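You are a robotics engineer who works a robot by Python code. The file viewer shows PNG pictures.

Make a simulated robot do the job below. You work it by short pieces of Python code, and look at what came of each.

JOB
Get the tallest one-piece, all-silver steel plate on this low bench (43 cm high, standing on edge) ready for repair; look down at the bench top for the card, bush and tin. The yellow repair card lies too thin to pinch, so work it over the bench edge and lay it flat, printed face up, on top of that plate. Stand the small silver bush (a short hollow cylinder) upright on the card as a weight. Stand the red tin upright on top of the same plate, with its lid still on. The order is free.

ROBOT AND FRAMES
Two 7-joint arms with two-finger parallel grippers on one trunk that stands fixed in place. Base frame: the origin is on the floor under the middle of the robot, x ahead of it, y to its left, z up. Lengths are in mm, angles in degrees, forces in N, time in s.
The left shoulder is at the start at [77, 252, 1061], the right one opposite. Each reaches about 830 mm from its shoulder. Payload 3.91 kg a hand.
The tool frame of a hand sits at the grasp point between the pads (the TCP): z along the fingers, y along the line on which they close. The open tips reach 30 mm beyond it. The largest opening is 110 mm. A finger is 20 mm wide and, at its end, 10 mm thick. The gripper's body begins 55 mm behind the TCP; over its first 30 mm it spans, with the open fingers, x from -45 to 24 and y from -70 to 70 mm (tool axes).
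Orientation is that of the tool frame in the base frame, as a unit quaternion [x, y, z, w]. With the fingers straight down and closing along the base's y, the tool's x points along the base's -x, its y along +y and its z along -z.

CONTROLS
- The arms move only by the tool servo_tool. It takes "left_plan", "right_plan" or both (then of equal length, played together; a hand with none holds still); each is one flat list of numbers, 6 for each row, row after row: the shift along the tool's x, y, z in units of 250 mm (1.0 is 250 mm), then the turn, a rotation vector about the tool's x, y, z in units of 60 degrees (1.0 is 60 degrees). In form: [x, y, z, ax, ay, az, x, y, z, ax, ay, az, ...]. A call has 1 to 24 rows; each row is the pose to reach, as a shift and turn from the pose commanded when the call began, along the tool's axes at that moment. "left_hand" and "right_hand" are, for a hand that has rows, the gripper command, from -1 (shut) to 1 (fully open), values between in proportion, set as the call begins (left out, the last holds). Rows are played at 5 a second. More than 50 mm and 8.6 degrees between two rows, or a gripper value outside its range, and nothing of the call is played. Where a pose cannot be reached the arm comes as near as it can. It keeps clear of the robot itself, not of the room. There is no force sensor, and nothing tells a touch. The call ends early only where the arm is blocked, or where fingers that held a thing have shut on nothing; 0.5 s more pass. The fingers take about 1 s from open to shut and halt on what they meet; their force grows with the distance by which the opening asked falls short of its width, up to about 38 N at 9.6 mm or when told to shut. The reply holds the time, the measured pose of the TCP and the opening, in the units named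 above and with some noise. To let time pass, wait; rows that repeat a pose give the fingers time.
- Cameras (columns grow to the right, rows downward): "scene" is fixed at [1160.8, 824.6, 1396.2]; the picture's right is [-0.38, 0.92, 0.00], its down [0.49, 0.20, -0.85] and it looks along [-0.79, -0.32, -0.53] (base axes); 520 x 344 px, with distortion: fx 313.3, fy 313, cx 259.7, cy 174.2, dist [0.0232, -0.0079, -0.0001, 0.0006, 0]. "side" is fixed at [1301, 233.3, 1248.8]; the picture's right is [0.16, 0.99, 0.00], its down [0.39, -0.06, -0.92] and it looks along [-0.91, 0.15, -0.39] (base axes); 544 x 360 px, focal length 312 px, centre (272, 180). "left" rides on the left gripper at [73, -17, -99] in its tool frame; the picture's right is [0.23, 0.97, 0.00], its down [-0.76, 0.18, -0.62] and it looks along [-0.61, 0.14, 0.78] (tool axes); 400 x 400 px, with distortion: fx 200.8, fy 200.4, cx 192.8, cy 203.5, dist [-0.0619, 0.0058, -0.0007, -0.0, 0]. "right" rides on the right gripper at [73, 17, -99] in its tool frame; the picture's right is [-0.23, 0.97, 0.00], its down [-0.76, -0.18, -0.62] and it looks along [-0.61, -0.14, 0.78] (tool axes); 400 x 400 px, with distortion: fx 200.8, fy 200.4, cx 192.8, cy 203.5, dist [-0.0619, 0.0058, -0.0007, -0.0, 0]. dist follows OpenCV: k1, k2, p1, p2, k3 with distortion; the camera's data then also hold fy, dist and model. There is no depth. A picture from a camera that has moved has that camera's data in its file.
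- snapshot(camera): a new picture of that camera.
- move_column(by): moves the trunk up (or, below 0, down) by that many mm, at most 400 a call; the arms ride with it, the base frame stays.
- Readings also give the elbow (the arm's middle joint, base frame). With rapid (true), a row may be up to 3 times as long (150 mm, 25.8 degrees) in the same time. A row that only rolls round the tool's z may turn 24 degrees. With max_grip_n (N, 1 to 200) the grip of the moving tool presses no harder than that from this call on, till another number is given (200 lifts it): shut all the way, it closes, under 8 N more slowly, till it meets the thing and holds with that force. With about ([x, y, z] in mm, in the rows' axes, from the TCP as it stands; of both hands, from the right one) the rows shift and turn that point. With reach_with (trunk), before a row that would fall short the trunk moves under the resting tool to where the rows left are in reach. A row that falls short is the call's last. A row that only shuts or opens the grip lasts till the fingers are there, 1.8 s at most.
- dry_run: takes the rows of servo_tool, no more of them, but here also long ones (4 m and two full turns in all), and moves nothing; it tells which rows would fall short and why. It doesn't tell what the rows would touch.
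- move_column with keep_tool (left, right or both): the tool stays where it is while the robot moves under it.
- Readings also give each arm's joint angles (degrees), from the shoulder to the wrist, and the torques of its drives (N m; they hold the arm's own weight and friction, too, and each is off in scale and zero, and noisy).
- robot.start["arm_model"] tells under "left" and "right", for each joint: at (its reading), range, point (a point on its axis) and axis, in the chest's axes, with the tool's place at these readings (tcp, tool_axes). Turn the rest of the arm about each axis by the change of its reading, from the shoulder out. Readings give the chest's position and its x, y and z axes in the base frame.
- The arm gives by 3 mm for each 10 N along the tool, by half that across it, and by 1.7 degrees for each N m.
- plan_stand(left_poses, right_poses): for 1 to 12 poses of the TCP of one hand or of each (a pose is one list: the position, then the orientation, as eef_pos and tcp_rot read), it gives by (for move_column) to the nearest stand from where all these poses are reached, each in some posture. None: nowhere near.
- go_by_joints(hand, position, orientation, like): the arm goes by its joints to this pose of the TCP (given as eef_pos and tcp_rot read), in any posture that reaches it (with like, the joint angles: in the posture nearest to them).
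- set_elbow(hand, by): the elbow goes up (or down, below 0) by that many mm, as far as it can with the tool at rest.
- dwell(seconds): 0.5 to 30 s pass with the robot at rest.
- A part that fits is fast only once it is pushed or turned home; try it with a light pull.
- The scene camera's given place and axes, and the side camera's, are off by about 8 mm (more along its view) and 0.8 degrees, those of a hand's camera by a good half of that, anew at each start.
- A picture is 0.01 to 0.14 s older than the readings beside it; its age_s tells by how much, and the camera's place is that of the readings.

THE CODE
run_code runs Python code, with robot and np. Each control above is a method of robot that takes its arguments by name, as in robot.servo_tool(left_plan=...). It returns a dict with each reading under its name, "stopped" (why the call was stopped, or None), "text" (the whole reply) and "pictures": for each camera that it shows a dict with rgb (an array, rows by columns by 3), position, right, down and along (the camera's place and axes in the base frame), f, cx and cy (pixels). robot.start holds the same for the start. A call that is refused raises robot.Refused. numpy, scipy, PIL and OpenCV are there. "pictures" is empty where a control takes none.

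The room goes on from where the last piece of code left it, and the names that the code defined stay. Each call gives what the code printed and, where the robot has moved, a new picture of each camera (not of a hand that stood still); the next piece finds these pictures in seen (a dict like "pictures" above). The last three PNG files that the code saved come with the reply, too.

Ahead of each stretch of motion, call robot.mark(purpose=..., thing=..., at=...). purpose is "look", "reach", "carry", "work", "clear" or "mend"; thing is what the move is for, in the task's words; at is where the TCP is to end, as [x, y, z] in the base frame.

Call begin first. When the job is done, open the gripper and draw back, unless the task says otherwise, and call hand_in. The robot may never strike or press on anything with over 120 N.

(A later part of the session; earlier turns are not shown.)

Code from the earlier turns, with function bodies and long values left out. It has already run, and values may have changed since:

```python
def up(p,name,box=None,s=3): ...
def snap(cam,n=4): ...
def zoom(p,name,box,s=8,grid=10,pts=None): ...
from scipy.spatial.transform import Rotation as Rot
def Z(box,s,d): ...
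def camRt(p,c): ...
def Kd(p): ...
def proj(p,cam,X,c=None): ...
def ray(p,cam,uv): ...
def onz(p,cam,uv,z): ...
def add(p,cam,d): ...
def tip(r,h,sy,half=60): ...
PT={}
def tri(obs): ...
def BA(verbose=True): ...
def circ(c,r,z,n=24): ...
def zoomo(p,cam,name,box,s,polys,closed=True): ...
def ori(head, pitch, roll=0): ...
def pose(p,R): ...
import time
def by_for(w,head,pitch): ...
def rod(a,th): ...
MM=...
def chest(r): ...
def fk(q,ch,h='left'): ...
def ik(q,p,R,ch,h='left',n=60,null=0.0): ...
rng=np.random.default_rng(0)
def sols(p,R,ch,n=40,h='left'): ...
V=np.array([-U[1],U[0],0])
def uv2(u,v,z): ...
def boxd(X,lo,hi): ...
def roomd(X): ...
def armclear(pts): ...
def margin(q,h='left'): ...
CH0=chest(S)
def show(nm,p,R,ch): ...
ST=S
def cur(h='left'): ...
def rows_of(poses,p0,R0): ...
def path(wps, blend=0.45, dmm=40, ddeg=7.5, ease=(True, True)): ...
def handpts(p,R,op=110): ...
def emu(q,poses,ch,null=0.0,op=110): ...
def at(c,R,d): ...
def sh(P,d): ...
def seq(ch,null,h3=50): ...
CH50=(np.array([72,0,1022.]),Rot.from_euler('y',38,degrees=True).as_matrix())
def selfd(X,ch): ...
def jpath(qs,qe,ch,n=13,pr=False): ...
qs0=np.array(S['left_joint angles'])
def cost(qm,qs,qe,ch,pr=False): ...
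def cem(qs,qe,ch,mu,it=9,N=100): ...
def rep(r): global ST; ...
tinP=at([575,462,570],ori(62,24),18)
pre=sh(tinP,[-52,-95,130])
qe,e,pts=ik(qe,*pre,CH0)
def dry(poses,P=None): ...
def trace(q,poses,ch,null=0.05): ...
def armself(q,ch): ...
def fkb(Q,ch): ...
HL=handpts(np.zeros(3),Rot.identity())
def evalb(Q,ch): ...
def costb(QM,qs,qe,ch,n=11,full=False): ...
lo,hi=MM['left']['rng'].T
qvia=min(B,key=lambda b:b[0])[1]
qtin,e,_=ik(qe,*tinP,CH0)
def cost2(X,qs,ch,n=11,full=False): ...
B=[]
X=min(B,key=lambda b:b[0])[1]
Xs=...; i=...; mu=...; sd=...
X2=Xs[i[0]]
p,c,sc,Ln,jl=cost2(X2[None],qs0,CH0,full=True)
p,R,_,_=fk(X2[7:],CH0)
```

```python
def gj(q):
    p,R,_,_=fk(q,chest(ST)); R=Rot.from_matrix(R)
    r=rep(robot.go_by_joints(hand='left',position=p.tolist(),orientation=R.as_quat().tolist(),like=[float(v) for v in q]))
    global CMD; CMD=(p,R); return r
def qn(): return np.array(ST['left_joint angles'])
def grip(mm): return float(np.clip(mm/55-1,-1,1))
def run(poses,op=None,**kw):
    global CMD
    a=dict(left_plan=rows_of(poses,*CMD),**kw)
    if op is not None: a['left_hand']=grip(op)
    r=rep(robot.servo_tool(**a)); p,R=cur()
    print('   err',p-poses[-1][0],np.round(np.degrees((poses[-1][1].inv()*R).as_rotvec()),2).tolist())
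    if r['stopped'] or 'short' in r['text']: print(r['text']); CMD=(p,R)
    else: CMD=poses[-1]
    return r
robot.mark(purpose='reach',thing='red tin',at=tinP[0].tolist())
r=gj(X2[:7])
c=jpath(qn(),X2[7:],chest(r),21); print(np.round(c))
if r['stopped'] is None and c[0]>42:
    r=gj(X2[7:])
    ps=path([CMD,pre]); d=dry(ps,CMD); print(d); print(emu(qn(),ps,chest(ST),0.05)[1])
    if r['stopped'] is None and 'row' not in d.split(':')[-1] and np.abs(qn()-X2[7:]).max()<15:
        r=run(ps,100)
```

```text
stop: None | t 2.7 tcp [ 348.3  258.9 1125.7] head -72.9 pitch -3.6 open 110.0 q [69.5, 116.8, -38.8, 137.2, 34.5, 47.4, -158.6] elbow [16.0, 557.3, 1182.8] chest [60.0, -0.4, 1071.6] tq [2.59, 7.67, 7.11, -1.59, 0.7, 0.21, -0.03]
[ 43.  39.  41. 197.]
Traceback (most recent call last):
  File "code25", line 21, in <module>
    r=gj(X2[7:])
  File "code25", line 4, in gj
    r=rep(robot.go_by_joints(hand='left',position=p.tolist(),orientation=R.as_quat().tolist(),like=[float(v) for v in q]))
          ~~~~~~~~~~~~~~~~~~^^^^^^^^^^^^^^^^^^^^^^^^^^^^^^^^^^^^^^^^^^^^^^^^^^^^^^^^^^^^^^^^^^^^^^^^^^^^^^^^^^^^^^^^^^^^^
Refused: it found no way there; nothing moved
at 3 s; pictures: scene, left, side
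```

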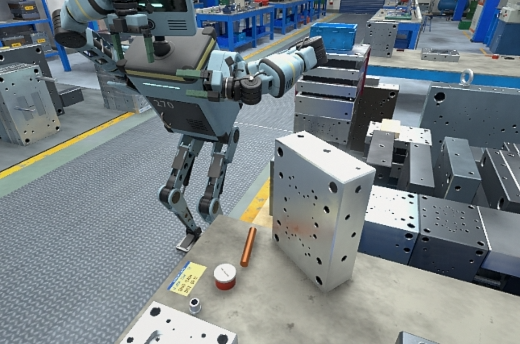

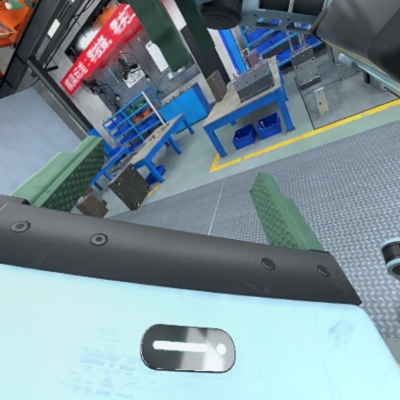

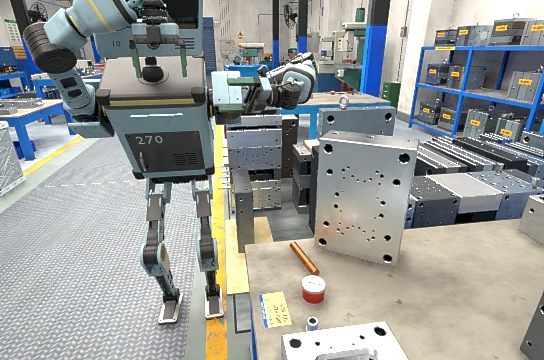

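```python
CH=chest(ST)
print('nearest to start',np.round(ik(qs0,*CMD,CH)[0]))
def swivel(q,P,ch,sgn,n=60,step=6):
    out=[]; last=None
    for i in range(n):
        pp,RR,pts,axs=fk(q,ch); J=np.r_[np.cross(axs,pp-pts).T/300,axs.T]; nv=np.linalg.svd(J)[2][-1]
        if last is None:
            if np.sign(fk(q+nv,ch)[2][3][2]-pts[3][2])!=sgn: nv=-nv
        elif nv@last<0: nv=-nv
        last=nv; q,e,pts=ik(q+nv*step,*P,ch)
        if e>1 or margin(q)<.5: break
        out.append((q,pts[3]))
    return out
fam=swivel(qn(),CMD,CH,-1)
for q,e in fam[::3]:
    p,c,sc=evalb(q[None],CH); print(np.round(q),np.round(e),np.round(c),np.round(sc))
print(CMD[1].as_matrix().round(2).tolist())
up(seen['scene'],'a.png',(150,10,390,200),5); up(seen['side'],'b.png',(170,20,400,200),5)
```

```text
nearest to start [  76.  113.  -43.  137.   29.   45. -153.]
[  73.  115.  -41.  137.   32.   46. -156.] [  15.  562. 1168.] [112.] [79.]
[  84.  110.  -48.  137.   24.   43. -148.] [  15.  571. 1136.] [112.] [79.]
[  96.  107.  -57.  137.   17.   41. -141.] [  17.  577. 1110.] [112.] [79.]
[ 108.  106.  -66.  137.   11.   40. -134.] [  19.  580. 1089.] [111.] [79.]
[ 120.  104.  -77.  137.    6.   40. -129.] [  22.  581. 1070.] [106.] [79.]
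[ 133.  104.  -87.  137.    1.   40. -124.] [  26.  582. 1053.] [96.] [79.]
[ 145.  104.  -98.  137.   -4.   40. -119.] [  30.  582. 1037.] [87.] [79.]
[ 158.  105. -109.  137.   -9.   40. -113.] [  35.  581. 1019.] [78.] [79.]
[[-0.7, -0.66, 0.29], [-0.16, -0.25, -0.95], [0.7, -0.71, 0.07]]
at 3 s; pictures: a.png, b.png
```

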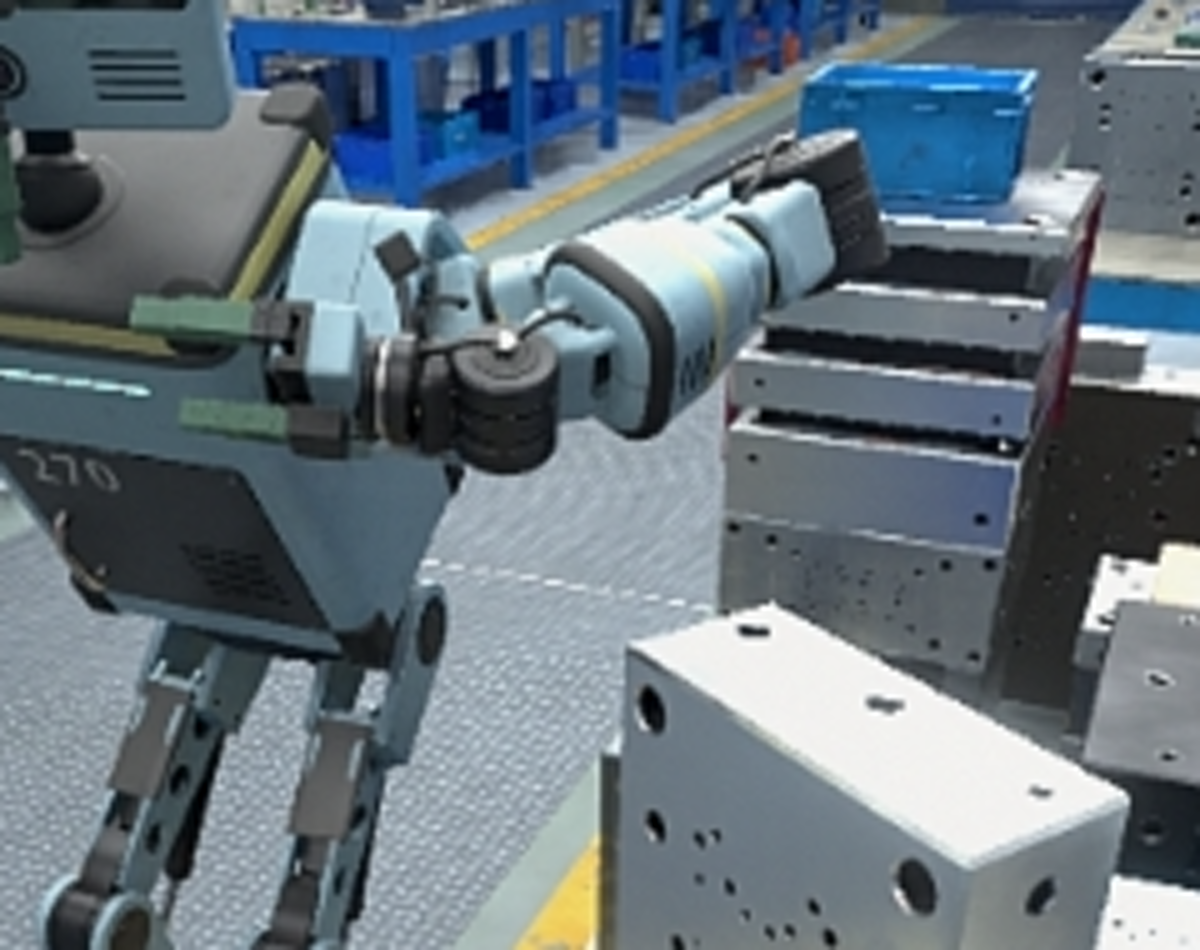

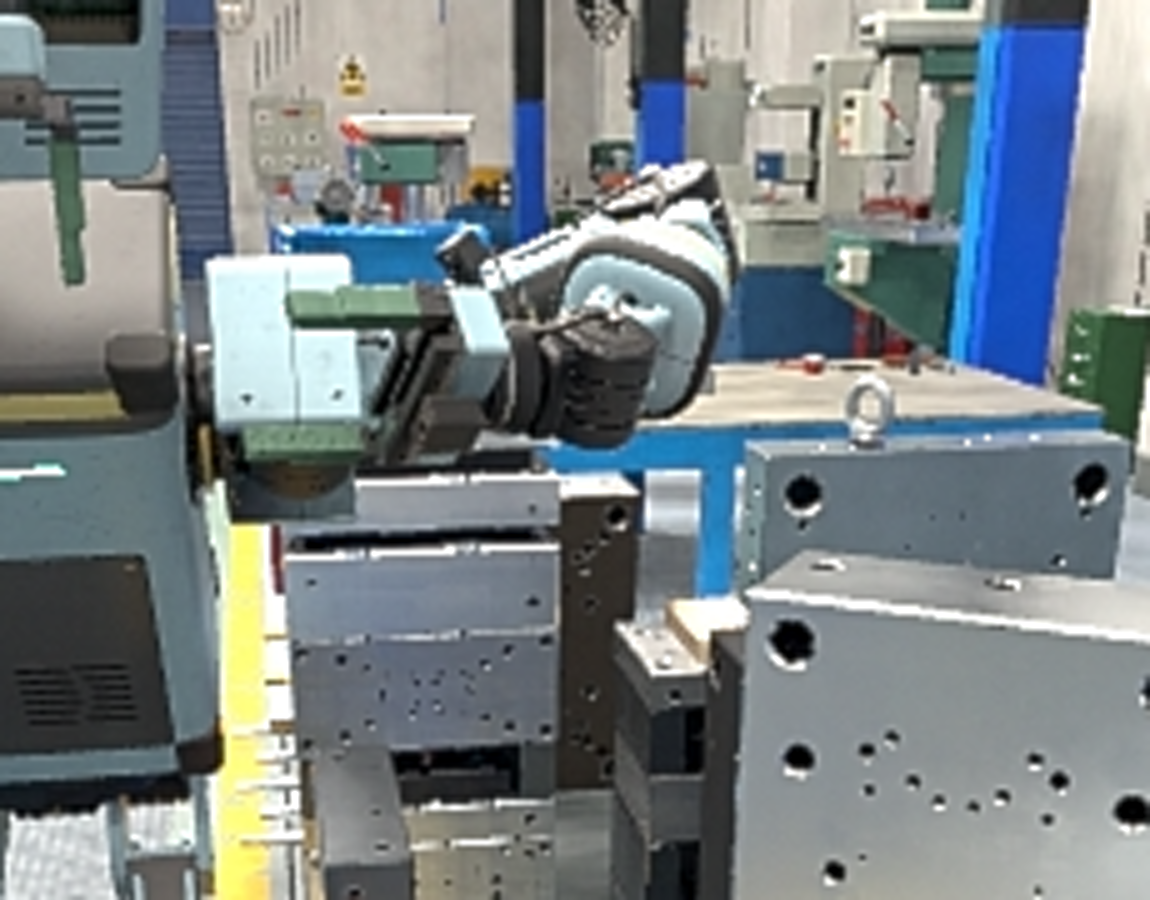

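```python
def fkb2(Q,ch):
    m=MM['left']; n=len(Q); R=np.repeat(ch[1][None],n,0); t=np.repeat(ch[0][None],n,0); pts=[];axs=[]
    for i in range(7):
        pts.append(R@m['pt'][i]+t); axs.append(R@m['ax'][i])
        a=m['ax'][i]; K=np.array([[0,-a[2],a[1]],[a[2],0,-a[0]],[-a[1],a[0],0]]); th=np.radians(Q[:,i]-m['at'][i])[:,None,None]
        Ri=np.eye(3)+np.sin(th)*K+(1-np.cos(th))*(K@K)
        t=t+np.einsum('nij,nj->ni',R,m['pt'][i]-Ri@m['pt'][i]); R=R@Ri
    return R@m['tcp']+t,R@m['R'],np.stack(pts,1),np.stack(axs,1)
def ikb(Q,P,RM,ch,n=4):
    for it in range(n):
        p,R,pts,axs=fkb2(Q,ch)
        e=np.c_[(P-p)/300,Rot.from_matrix(RM@R.transpose(0,2,1)).as_rotvec()]
        J=np.concatenate([np.cross(axs,p[:,None]-pts)/300,axs],2)
        dq=(J@np.linalg.solve(J.transpose(0,2,1)@J+2e-3*np.eye(6),e[:,:,None]))[:,:,0]
        Q=Q+np.clip(np.degrees(dq),-15,15)
    return Q
def bez(X,A,Bp,t):
    pv=X[:,:3]; Rv=A[1]*Rot.from_rotvec(np.radians(X[:,3:6]))
    P=(1-t)**2*A[0]+2*t*(1-t)*pv+t*t*Bp[0]
    Ra=A[1]*Rot.from_rotvec(np.radians(X[:,3:6])*t); Rb=Rv*Rot.from_rotvec((Rv.inv()*Bp[1]).as_rotvec()*t)
    return P,Ra*Rot.from_rotvec((Ra.inv()*Rb).as_rotvec()*t)
def roll(X,q0,A,Bp,ch,n=24):
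    Q=np.repeat(q0[None],len(X),0); C=[];SC=[];M=[];Ln=0;An=0;lp=A[0];lR=A[1]
    for t in np.linspace(0,1,n+1)[1:]:
        P,R=bez(X,A,Bp,t); Q=ikb(Q,P,R.as_matrix(),ch,3); _,c,sc=evalb(Q,ch); C.append(c);SC.append(sc);M.append(np.minimum(Q-lo,hi-Q).min(1))
        Ln=Ln+np.linalg.norm(P-lp,axis=1); An=An+np.degrees((lR.inv()*R).magnitude()); lp=P;lR=R
    return Q,np.min(C,0),np.min(SC,0),np.min(M,0),Ln,An
print('direct turn',np.degrees((CMD[1].inv()*pre[1]).as_rotvec()))
t0=time.time()
N=4000
rv=Rot.random(N,random_state=1).as_rotvec(degrees=True)
Xs=np.c_[rng.uniform([300,50,850],[750,550,1350],(N,3)),rv]
Q,c,sc,m,Ln,An=roll(Xs,qn(),CMD,pre,CH)
k=Ln+2*An+30*np.maximum(0,60-c)+30*np.maximum(0,50-sc)+30*np.maximum(0,5-m)
for br in (1,-1):
    for i in [i for i in np.argsort(k) if Q[i,5]*br>0][:6]: print(round(k[i]),np.round(Xs[i]),np.round(Q[i]),np.round([c[i],sc[i],m[i],Ln[i],An[i]]))
print(time.time()-t0)
```

```text
direct turn [123.4 -67.2 -45.1]
2307 [341. 195. 973. -51.   5. 147.] [ -47.  187.    3.  101. -111.   68. -180.] [ 94.  54. -40. 479. 246.]
2308 [ 324.  498.  901. -111.  -41.  130.] [ -47.  185.    4.  101. -112.   69. -181.] [ 61.  72. -38. 523. 246.]
2317 [ 429.  415. 1222.  -91.  -26.  138.] [ -47.  185.    5.  101. -112.   69. -181.] [122.  56. -38. 542. 245.]
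2333 [ 305.  378. 1221.  -57.  -17.  134.] [ -48.  181.    8.  101. -114.   73. -183.] [111.  57. -39. 527. 245.]
2346 [ 376.  349. 1204.  -56.  -17.  130.] [ -47.  187.    3.  101. -111.   67. -180.] [122.  60. -40. 504. 244.]
2366 [ 421.  225. 1079.  -73.   22.  116.] [ -47.  189.    1.  101. -110.   66. -179.] [113.  49. -42. 470. 229.]
1754 [496. 118. 981.   3. -56. -10.] [  39.    8.  -17.  101.  -54.  -88. -107.] [ 41.  56.  -7. 512. 159.]
1840 [ 488.  407.  987.  -23. -107.   36.] [  41.   13.  -22.  101.  -50.  -92. -104.] [ 54.  38.  -9. 485. 199.]
1850 [ 446.  198. 1004.   22.  -90. -149.] [-49. 174.  15. 101.  60. -80.  -6.] [124.  52. -27. 476. 207.]
1864 [ 576.  328. 1097.  -14.  -71.   52.] [  40.   13.  -21.  101.  -50.  -92. -104.] [ 36.  45.   1. 520. 187.]
1877 [336. 269. 861. -44. -55. -83.] [  47.   25.  -36.  101.  -38. -102.  -94.] [ 42.  38.   1. 479. 197.]
1900 [ 540.  435. 1270.   64. -129.  -51.] [-49. 174.  15. 101.  60. -80.  -7.] [135.  52. -27. 601. 174.]
3.373366355895996
at 3 s; pictures: none, as the robot has not moved
```

```python
def kk(Xs,q0,A,Bp):
    Q,c,sc,m,Ln,An=roll(Xs,q0,A,Bp,CH)
    return Ln+2*An+30*np.maximum(0,60-c)+20*np.maximum(0,50-sc)+30*np.maximum(0,5-m)+3000*(Q[:,1]>90),Q,np.c_[c,sc,m,Ln,An]
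k=k+3000*(Q[:,1]>90); OUT=[]
starts=[i for i in np.argsort(k) if Q[i,5]<0][:4]+[i for i in np.argsort(k) if Q[i,5]>0][:3]
for s_ in starts:
    mu=Xs[s_].copy(); sd=np.r_[50,50,50,20,20,20.]
    for it in range(12):
        Y=mu+sd*rng.standard_normal((200,6)); kc,Qc,I=kk(Y,qn(),CMD,pre); i=np.argsort(kc)[:20]; mu=Y[i].mean(0); sd=Y[i].std(0)*1.1+1
    kc,Qc,I=kk(mu[None],qn(),CMD,pre)
    ps=[(lambda a:(a[0][0],a[1][0]))(bez(mu[None],CMD,pre,t)) for t in np.linspace(0,1,25)[1:]]
    print(np.round(kc),np.round(mu),np.round(Qc),np.round(I),dry(ps,CMD)); OUT.append(mu)
```

```text
[1351.] [437. 160. 941. -25. -56.   3.] [[  38.    4.  -12.  101.  -58.  -83. -110.]] [[ 55.  63.  -8. 487. 171.]] left hand would fall short: row 6, 7, 8, 9, 10, 11, 12, 13, 14, 15, 16, 17, 18, 19, 20, 21, 22, 23, 24 (row 6: joint 4 at its end (1 is at the shoulder); short by 17.0 mm and 4.0 degrees; another posture of the arm reaches the last pose; with reach_with the robot looks for a place from which the rows are in reach)
[1216.] [435. 305. 933. -42. -77.  21.] [[  39.    9.  -17.  101.  -54.  -88. -107.]] [[ 59.  54.  -6. 460. 191.]] left hand would fall short: row 8, 9, 10, 11, 12, 13, 14, 15, 16, 17, 18, 19, 20, 21, 22, 23, 24 (row 8: joint 4 at its end (1 is at the shoulder); short by 15.0 mm and 5.0 degrees; another posture of the arm reaches the last pose; with reach_with the robot looks for a place from which the rows are in reach)
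[1486.] [ 503.  267. 1043.  -25.  -62.   22.] [[  39.    8.  -16.  101.  -55.  -87. -107.]] [[ 46.  56.  -3. 480. 177.]] left hand would fall short: row 10, 11, 12, 13, 14, 15, 16, 17, 18, 19, 20, 21, 22 (row 10: joint 4 at its end (1 is at the shoulder); short by 5.0 mm and 2.0 degrees; another posture of the arm reaches the last pose; with reach_with the robot looks for a place from which the rows are in reach)
[1307.] [345. 181. 838. -50. -55. -15.] [[  38.    7.  -15.  101.  -55.  -86. -108.]] [[ 57.  59.  -7. 499. 184.]] left hand would fall short: row 6, 7, 8, 9, 10, 11, 12, 13, 14, 15, 16, 17, 18, 19, 20, 21, 22, 23, 24 (row 6: joint 4 at its end (1 is at the shoulder); short by 21.0 mm and 5.0 degrees; another posture of the arm reaches the last pose; with reach_with the robot looks for a place from which the rows are in reach)
[1671.] [ 562.  335. 1075.  -15.  -63.   14.] [[  40.   13.  -21.  101.  -51.  -91. -104.]] [[ 34.  50.   3. 509. 171.]] every row is in reach
[1834.] [ 601.  336. 1223.   -1.  -52.   25.] [[  39.   10.  -19.  101.  -53.  -89. -106.]] [[ 30.  53.   5. 579. 165.]] every row is in reach
[1681.] [618. 119. 889.  23. -53. -18.] [[  37.    2.  -11.  101.  -59.  -82. -111.]] [[ 35.  64.   2. 545. 153.]] every row is in reach
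at 3 s; pictures: scene, side
```

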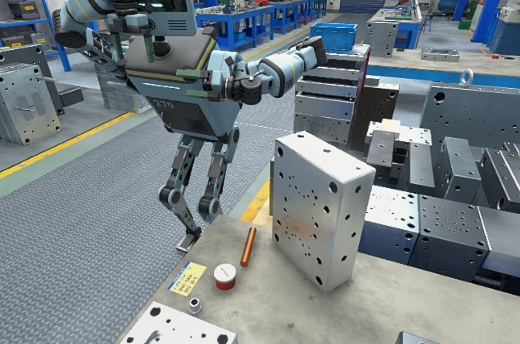

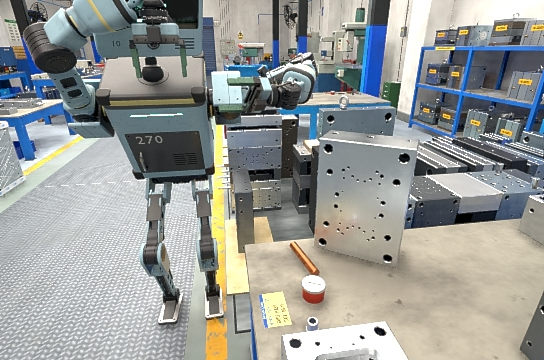

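```python
def armsph(pts):
    S1,E,F,W=pts[...,1,:],pts[...,3,:],pts[...,4,:],pts[...,5,:]
    return np.stack([S1+(E-S1)*.5,S1+(E-S1)*.75,E,(E+F)/2,F,F+(W-F)*.25,F+(W-F)*.5,F+(W-F)*.75,W],-2),np.array([55,55,62,60,55,68,75,60,55.])
def armclear(pts):
    C,r=armsph(pts); return (roomd(C.reshape(-1,3)).reshape(C.shape[:-1])-r).min(-1)
_ev=evalb
def evalb(Q,ch):
    p,c,sc=_ev(Q,ch); return p,np.minimum(c,armclear(fkb(Q,ch)[2])),sc
def bez(X,A,Bp,t):
    P=(1-t)**3*A[0]+3*t*(1-t)**2*X[:,:3]+3*t*t*(1-t)*X[:,6:9]+t**3*Bp[0]
    e=(A[1].inv()*Bp[1]).as_rotvec()
    return P,A[1]*Rot.from_rotvec(3*t*(1-t)**2*np.radians(X[:,3:6])+3*t*t*(1-t)*np.radians(X[:,9:12])+t**3*e)
def kk(Xs,q0,A,Bp):
    Q,c,sc,m,Ln,An=roll(Xs,q0,A,Bp,CH)
    return Ln+2*An+30*np.maximum(0,50-c)+20*np.maximum(0,50-sc)+200*np.maximum(0,3-m)+3000*(Q[:,1]>90),Q,np.c_[c,sc,m,Ln,An]
e=(CMD[1].inv()*pre[1]).as_rotvec(degrees=True); OUT2=[]
for m0 in (OUT[1],OUT[4],OUT[6]):
    mu=np.r_[CMD[0]/3+2*m0[:3]/3,2*m0[3:]/3,pre[0]/3+2*m0[:3]/3,e/3+2*m0[3:]/3]; sd=np.tile(np.r_[50,50,50,20,20,20.],2)
    for it in range(22):
        Y=mu+sd*rng.standard_normal((300,12)); kc,Qc,I=kk(Y,qn(),CMD,pre); i=np.argsort(kc)[:30]; mu=Y[i].mean(0); sd=Y[i].std(0)*1.1+.7
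    kc,Qc,I=kk(mu[None],qn(),CMD,pre)
    ps=[(lambda a:(a[0][0],a[1][0]))(bez(mu[None],CMD,pre,t)) for t in np.linspace(0,1,25)[1:]]
    print(np.round(kc),np.round(mu),np.round(Qc),np.round(I),dry(ps,CMD)); OUT2.append((kc[0],mu,ps))
best=min(OUT2,key=lambda o:o[0]); trace(qn(),best[2],CH,0)
```

```text
[1178.] [458. 299. 953. -45. -53. -67. 436. 341. 858.   6. -73.  20.] [[  39.   10.  -18.  101.  -53.  -89. -106.]] [[ 39.  55.   3. 462. 198.]] every row is in reach
[1262.] [ 430.  342. 1043.  -75.  -48.   -3.  492.  329.  907.   18.  -70.    8.] [[  41.   13.  -22.  101.  -50.  -92. -104.]] [[ 37.  52.   4. 474. 206.]] every row is in reach
[1304.] [496. 189. 896.  -6. -40. -40. 571. 271. 764.  90. -57. -60.] [[  37.    1.  -10.  101.  -60.  -81. -112.]] [[ 34.  66.   4. 509. 160.]] every row is in reach
[ 362.  263. 1104.] [  61.  119.  -33.  134.   29.   47. -148.] [  28.  550. 1204.] 112 176 0.0
[ 373.  268. 1084.] [  53.  123.  -28.  132.   26.   47. -141.] [  42.  540. 1227.] 113 166 0.0
[ 384.  273. 1064.] [  46.  126.  -24.  130.   24.   46. -136.] [  58.  528. 1247.] 114 159 0.0
[ 393.  278. 1045.] [  41.  129.  -21.  129.   22.   45. -133.] [  75.  517. 1263.] 114 154 0.0
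[ 402.  283. 1026.] [  37.  132.  -20.  128.   22.   43. -131.] [  90.  507. 1275.] 113 150 0.0
[ 410.  288. 1008.] [  33.  133.  -19.  128.   21.   40. -130.] [ 103.  500. 1283.] 110 147 0.0
[416. 293. 991.] [  30.  135.  -18.  128.   21.   35. -129.] [ 113.  495. 1287.] 107 145 0.0
[423. 298. 974.] [  28.  135.  -18.  129.   22.   30. -130.] [ 121.  494. 1287.] 102 143 0.0
[428. 303. 957.] [  27.  134.  -18.  131.   22.   23. -130.] [ 127.  498. 1281.] 97 140 0.0
[434. 307. 940.] [  26.  131.  -18.  132.   23.   16. -132.] [ 129.  507. 1270.] 91 138 0.0
[439. 312. 924.] [  25.  127.  -17.  134.   23.    6. -134.] [ 129.  522. 1250.] 87 138 0.0
[443. 316. 908.] [  25.  121.  -17.  137.   22.   -4. -136.] [ 126.  541. 1220.] 77 138 0.0
[448. 320. 892.] [  25.  113.  -17.  138.   19.  -15. -137.] [ 120.  561. 1178.] 58 131 0.0
[452. 324. 876.] [  25.  104.  -18.  140.   15.  -26. -138.] [ 114.  577. 1127.] 45 124 0.0
[457. 328. 860.] [  25.   94.  -19.  141.    8.  -36. -138.] [ 107.  584. 1071.] 39 120 0.0
[461. 332. 844.] [  25.   84.  -20.  141.    0.  -46. -138.] [  98.  581. 1010.] 43 118 0.0
[466. 335. 828.] [  24.   73.  -22.  139.   -9.  -53. -138.] [ 89. 567. 950.] 61 121 0.1
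[471. 338. 812.] [  24.   63.  -23.  137.  -18.  -59. -137.] [ 81. 541. 894.] 82 129 0.1
[477. 341. 795.] [  25.   52.  -25.  133.  -28.  -64. -135.] [ 76. 508. 846.] 108 142 0.0
[483. 344. 779.] [  26.   43.  -26.  128.  -36.  -69. -131.] [ 76. 469. 807.] 133 155 0.1
[490. 347. 761.] [  28.   34.  -26.  123.  -43.  -73. -126.] [ 82. 426. 776.] 155 161 0.1
[497. 349. 744.] [  31.   25.  -25.  116.  -49.  -78. -120.] [ 96. 383. 754.] 146 151 0.1
[506. 351. 726.] [  35.   17.  -22.  109.  -52.  -84. -113.] [117. 340. 741.] 131 144 0.1
[515. 352. 707.] [  39.   10.  -18.  101.  -53.  -89. -106.] [146. 299. 737.] 129 136 0.1
at 3 s; pictures: scene, side
```

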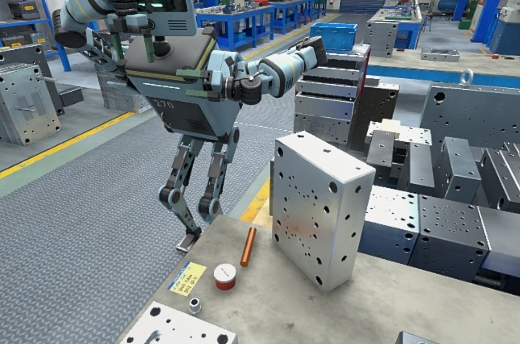

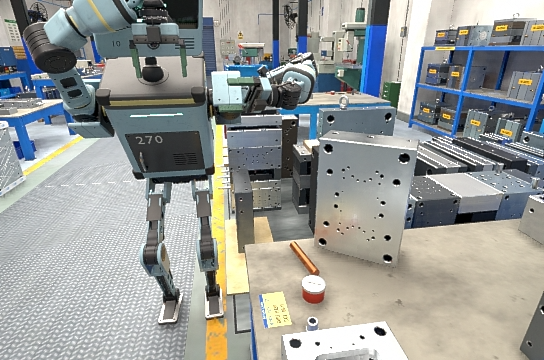

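```python
def seq2(q,ch,null,h3,ro,htin=100,hb0=35,hb1=115):
    tinT=at(uv2(225,59,1000),ori(htin,24),18)
    drag=at([610,335,550],ori(h3,40,ro),30); drag2=sh(drag,[0,-53,0])
    cp=at([575,262,550],ori(h3,0,ro),30); ct=at(uv2(50,-10,980),ori(h3+55,0,ro),30)
    pu=at(uv2(85,12,980),ori(h3+55,40,ro),30)
    bp=at([700,424,571],ori(hb0,35),15); bt=at(uv2(85,59,1001),ori(hb1,35),15)
    legs=dict(tin=[pre,tinP],tintop=[tinP,(np.array([560,530,1060]),ori(htin-10,24)),sh(tinT,[0,0,50]),tinT],
      back=[tinT,sh(tinT,[10,-90,60]),(np.array([540,480,1000]),ori(75,30,ro/4)),sh(drag,[0,0,80]),drag],drag=[drag,drag2],
      pinch=[drag2,sh(drag2,[-20,-40,30]),at([575,262,550],cp[1],80),cp],cardtop=[cp,sh(cp,[0,0,150]),(np.array([500,480,1030]),ori(h3+40,0,ro)),sh(ct,[0,0,30]),ct],
      push=[ct,at(ct[0],ct[1],40),sh(pu,[0,0,30]),pu,sh(pu,V*47)],bush=[sh(pu,V*47),sh(pu,[40,-40,50]),(np.array([560,450,950]),ori(70,35,ro/3)),at(bp[0],bp[1],80),bp],
      bushtop=[bp,sh(bp,[0,0,120]),(np.array([520,520,1060]),ori(95,35)),sh(bt,[0,0,40]),bt])
    for k,w in legs.items():
        q,s=emu(q,path(w),ch,null); print(' ',k,s)
qpre=np.array([39,10,-18,101,-53,-89,-106.])
seq2(qpre,CH,0.03,45,-90); print(); seq2(qpre,CH50,0.03,55,-90); print(); seq2(qpre,CH,0.03,40,90)
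```

```text
tin q [ 49.  14. -16.  63. -52. -66. -85.] elbow [196. 324. 757.] margin 29 armclr 50 bodyclr 9 err 0.0 n 6
  tintop q [  66.   40.   21.   94.  -39. -101. -139.] elbow [237. 475. 871.] margin 2 armclr -50 bodyclr 9 err 0.3 n 20
  back q [ 47.  -9.   7.  71. -51. -51. -32.] elbow [188. 204. 749.] margin 0 armclr -42 bodyclr 1 err 0.0 n 21
  drag q [ 47. -13.   3.  69. -57. -54. -26.] elbow [189. 179. 755.] margin 10 armclr 95 bodyclr 16 err 0.3 n 3
  pinch q [  51.   -8.  -21.   32. -105.  -72.   40.] elbow [211. 194. 760.] margin 7 armclr 73 bodyclr 21 err 0.2 n 9
  cardtop q [ 51.   1.  20. 125. -86. -80. -54.] elbow [209. 265. 754.] margin 15 armclr 75 bodyclr 21 err 0.3 n 19
  push q [ 83.   4.  43. 123. -70. -98. -88.] elbow [345. 298. 867.] margin 16 armclr 59 bodyclr 10 err 0.3 n 9
  bush q [  64.    7.    2.   44.  -41.  -33. -121.] elbow [275. 292. 795.] margin 13 armclr 74 bodyclr 24 err 0.2 n 25
  bushtop q [  75.   18.   31.  114.  -72. -111. -159.] elbow [305. 371. 848.] margin 0 armclr 30 bodyclr 28 err 0.3 n 21

  tin q [ 50.  15. -13.  78. -48. -71. -95.] elbow [183. 333. 700.] margin 23 armclr 35 bodyclr 9 err 0.1 n 6
  tintop q [  79.   40.   22.   95.  -43. -102. -148.] elbow [272. 474. 842.] margin 1 armclr -35 bodyclr 9 err 0.4 n 20
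  back q [ 54. -13.   7.  78. -56. -63. -30.] elbow [205. 181. 705.] margin 0 armclr -25 bodyclr 13 err 0.4 n 21
  drag q [ 54. -17.   3.  76. -61. -66. -25.] elbow [206. 159. 711.] margin 6 armclr 93 bodyclr 32 err 0.3 n 3
  pinch q [  53.  -10.  -19.   48. -100.  -78.   25.] elbow [201. 186. 702.] margin 3 armclr 82 bodyclr 46 err 0.2 n 9
  cardtop q [ 67.   4.  19. 121. -94. -86. -59.] elbow [272. 284. 732.] margin 13 armclr 84 bodyclr 46 err 0.3 n 19
  push q [ 98.   7.  40. 116. -83. -99. -84.] elbow [383. 309. 864.] margin 14 armclr 64 bodyclr 18 err 0.3 n 9
  bush q [  64.    4.    9.   63.  -33.  -41. -139.] elbow [260. 278. 724.] margin 9 armclr 66 bodyclr 24 err 0.0 n 26
  bushtop q [  89.   20.   30.  113.  -76. -111. -167.] elbow [343. 378. 834.] margin 0 armclr 34 bodyclr 28 err 0.4 n 21

  tin q [ 49.  14. -16.  63. -52. -66. -85.] elbow [196. 324. 757.] margin 29 armclr 50 bodyclr 9 err 0.0 n 6
  tintop q [  66.   40.   21.   94.  -39. -101. -139.] elbow [237. 475. 871.] margin 2 armclr -50 bodyclr 9 err 0.3 n 20
  back q [  67.   30.  -67.   74.   -6.  -71. -169.] elbow [257. 397. 820.] margin 0 armclr -42 bodyclr 1 err 0.3 n 24
  drag q [  68.   24.  -69.   72.   -7.  -75. -167.] elbow [270. 364. 812.] margin 4 armclr 100 bodyclr 1 err 0.2 n 3
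  pinch q [  64.    7.  -86.   40.  -44.  -89. -136.] elbow [253. 263. 777.] margin 5 armclr 44 bodyclr 30 err 0.3 n 9
  cardtop q [ 156.  101. -132.  132.   -5. -113. -172.] elbow [  53.  582. 1021.] margin 0 armclr -10 bodyclr 30 err 170.2 n 19
  push q [ -66.   78.  107.  126.   49. -113. -165.] elbow [  35.  583. 1076.] margin 0 armclr 13 bodyclr 28 err 201.0 n 9
  bush q [-61. 146.  32.  74.  22. -43. -40.] elbow [ 361.  423. 1018.] margin 0 armclr 50 bodyclr 24 err 108.4 n 20
  bushtop q [  32.  115.   -8.  114.   71. -112.  -48.] elbow [ 107.  555. 1199.] margin 0 armclr 58 bodyclr 28 err 87.7 n 21
at 3 s; pictures: none, as the robot has not moved
```

```python
def resample(D,dmm=40,ddeg=7.5,ease=(True,True)):
    c=np.r_[0,np.cumsum([max(np.linalg.norm(b[0]-a[0])/dmm,np.degrees((a[1].inv()*b[1]).magnitude())/ddeg,1e-9) for a,b in zip(D,D[1:])])]; L=c[-1]
    for n in range(1,200):
        w=np.ones(n)
        if ease[0]: w[0]=.5
        if ease[1]:
            w[-1]=.3
            if n>1: w[-2]=min(w[-2],.65)
        if w.sum()>=L: break
    out=[]
    for v in np.cumsum(w)/w.sum()*L:
        i=min(max(np.searchsorted(c,v)-1,0),len(D)-2); t=np.clip((v-c[i])/(c[i+1]-c[i]),0,1); a,b=D[i],D[i+1]
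        out.append((a[0]+(b[0]-a[0])*t,a[1]*Rot.from_rotvec((a[1].inv()*b[1]).as_rotvec()*t)))
    return out
def bezD(mu,A,Bp,t0=0,t1=1,n=80): return [(lambda a:(a[0][0],a[1][0]))(bez(mu[None],A,Bp,t)) for t in np.linspace(t0,t1,n)]
A0=CMD
p1=resample(bezD(best[1],A0,pre,0,.46),ease=(True,False)); p2=resample(bezD(best[1],A0,pre,.46,1),ease=(False,True))
print(len(p1),len(p2),dry(p1+p2,CMD))
r=run(p1,100)
q=qn(); cl=[]
for P_ in p2: q,e,pts=ik(q,*P_,chest(ST)); cl.append(armclear(pts))
d=dry(p2,CMD); print(np.round(cl),np.round(q),d)
if r['stopped'] is None and min(cl)>28 and 'every row' in d: r=run(p2)
```

```text
10 19 every row is in reach
stop: None | t 5.2 tcp [438.9 311.9 922.7] head -43.9 pitch 41.0 open 99.9 q [25.6, 126.5, -17.3, 134.6, 17.3, 6.0, -128.3] elbow [127.4, 524.4, 1246.2] chest [60.3, -0.3, 1071.1] tq [7.63, 9.79, 5.87, -1.08, 0.12, -0.24, -0.03]
   err [ 0.2 -0.1 -0.9] [-0.25, 0.1, -0.05]
[ 72.  54.  44.  39.  51.  70.  89. 108. 125. 140. 155. 160. 149. 140. 132. 127. 127. 128. 128.] [  38.    5.  -14.  101.  -57.  -85. -109.] every row is in reach
stop: None | t 9.4 tcp [515.8 351.9 708.7] head 62.4 pitch 24.2 open 99.9 q [38.9, 7.7, -16.3, 101.2, -54.6, -87.4, -107.7] elbow [140.5, 289.2, 733.2] chest [60.5, 0.1, 1070.3] tq [8.81, -0.55, 2.19, 7.12, -0.79, -0.08, -0.02]
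   err [ 0.5 -0.6  1.4] [0.32, -0.18, -0.21]
at 9 s; pictures: scene, left, side
```

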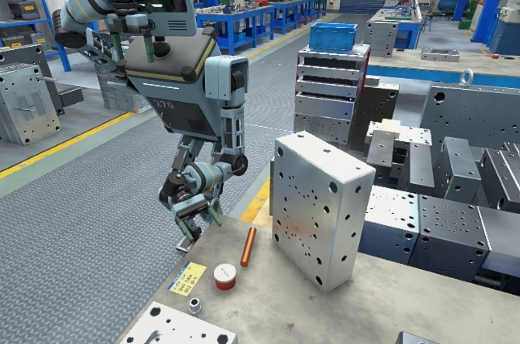

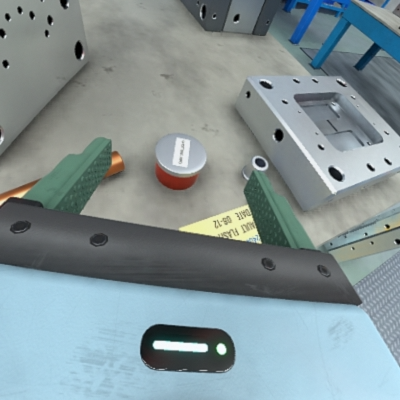

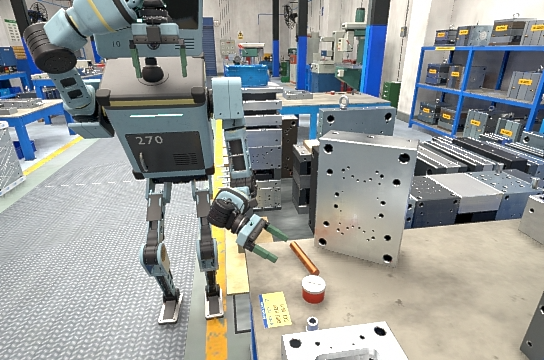

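```python
P1={c:snap(c,5) for c in ['scene','side','left']}; S1=ST
print(P1['left']['position'],cur()[0]+cur()[1].apply([73,-17,-99]))
zoom(P1['left'],'a.png',(140,120,285,250),8,pts=proj(P1['left'],'left',np.array(list(PT.values()))))
zoom(P1['left'],'b.png',(225,60,400,220),7,pts=proj(P1['left'],'left',np.array(list(PT.values()))))
zoom(P1['left'],'c.png',(0,0,140,210),6,pts=proj(P1['left'],'left',np.array(list(PT.values()))))
```

```text
[472.7 307.1 813.3] [472.6 306.3 815.8]
at 9 s; pictures: a.png, b.png, c.png
```

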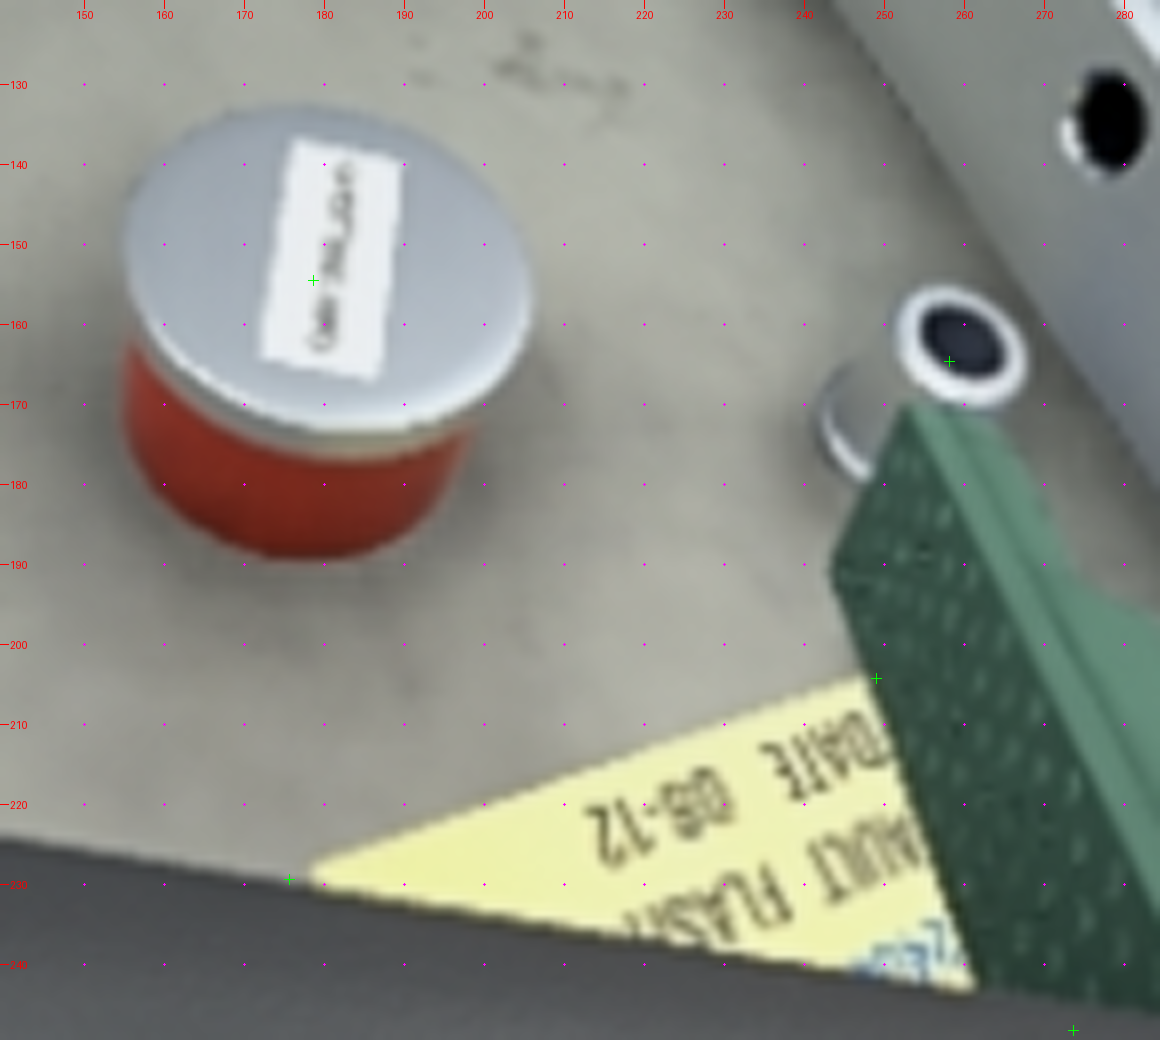

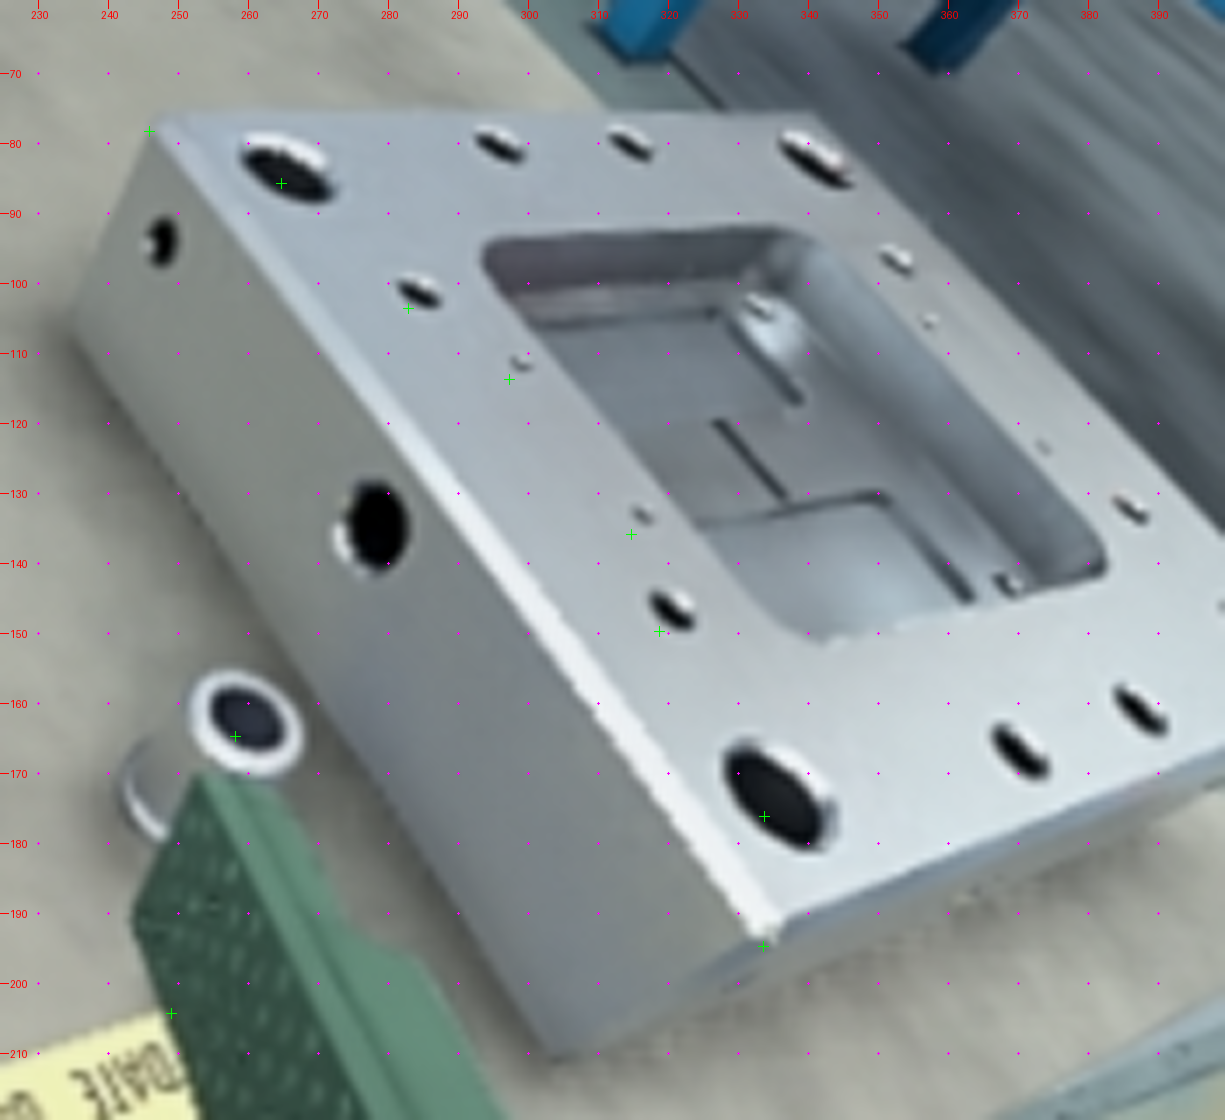

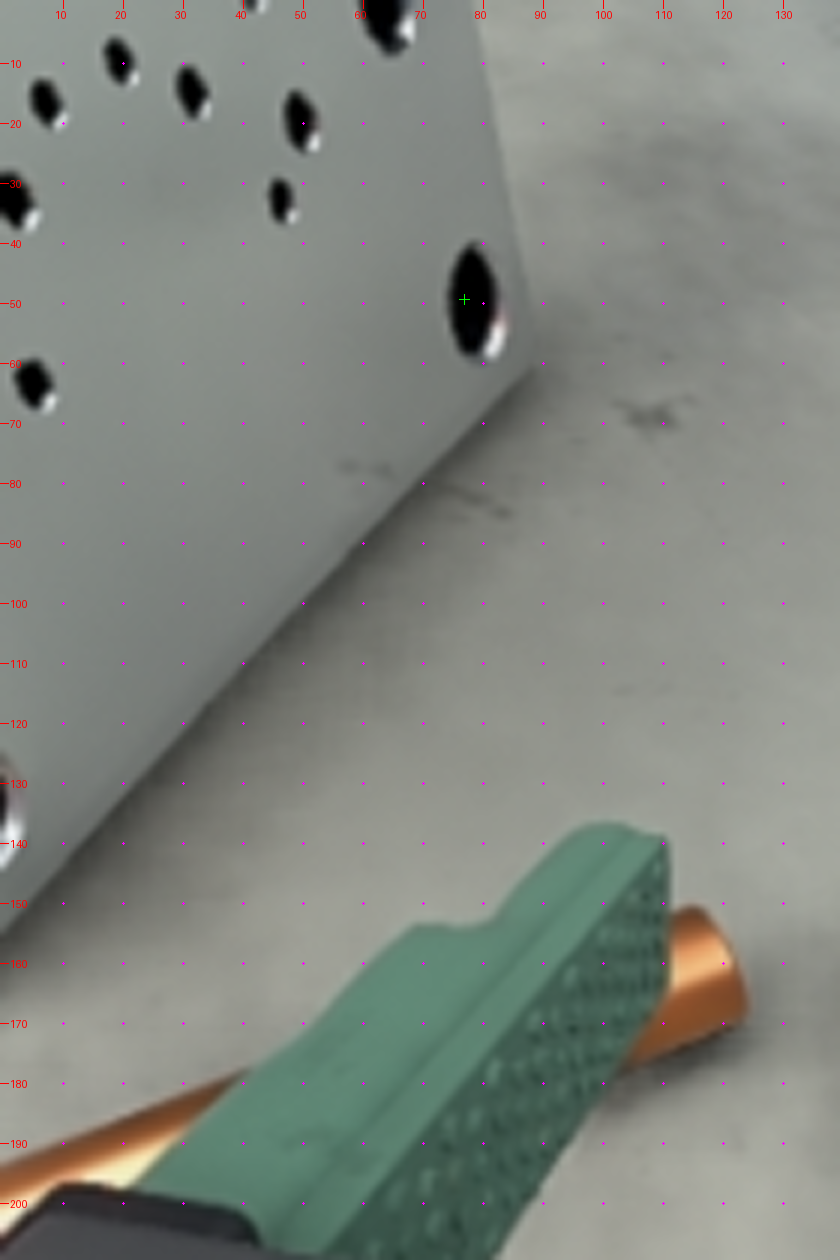

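```python
def fingerpolys(r,h='left'):
    p=np.array(r[h+'_eef_pos']);R=Rot.from_quat(r[h+'_tcp_rot']);o=r[h+'_opening']/2; out=[]
    for s in(-1,1):
        out.append(p+R.apply([[-10,s*o,30],[10,s*o,30],[10,s*(o+10),30],[-10,s*(o+10),30]]))
        out.append(p+R.apply([[-10,s*o,30],[10,s*o,30],[10,s*o,-50],[-10,s*o,-50]]))
    return out
zoomo(P1['scene'],'scene','a.png',(165,185,235,250),14,fingerpolys(ST))
zoomo(P1['side'],'side','b.png',(230,205,300,270),14,fingerpolys(ST))
zoomo(P1['left'],'left','c.png',(0,110,340,270),5,fingerpolys(ST))
```

```text
at 9 s; pictures: a.png, b.png, c.png
```

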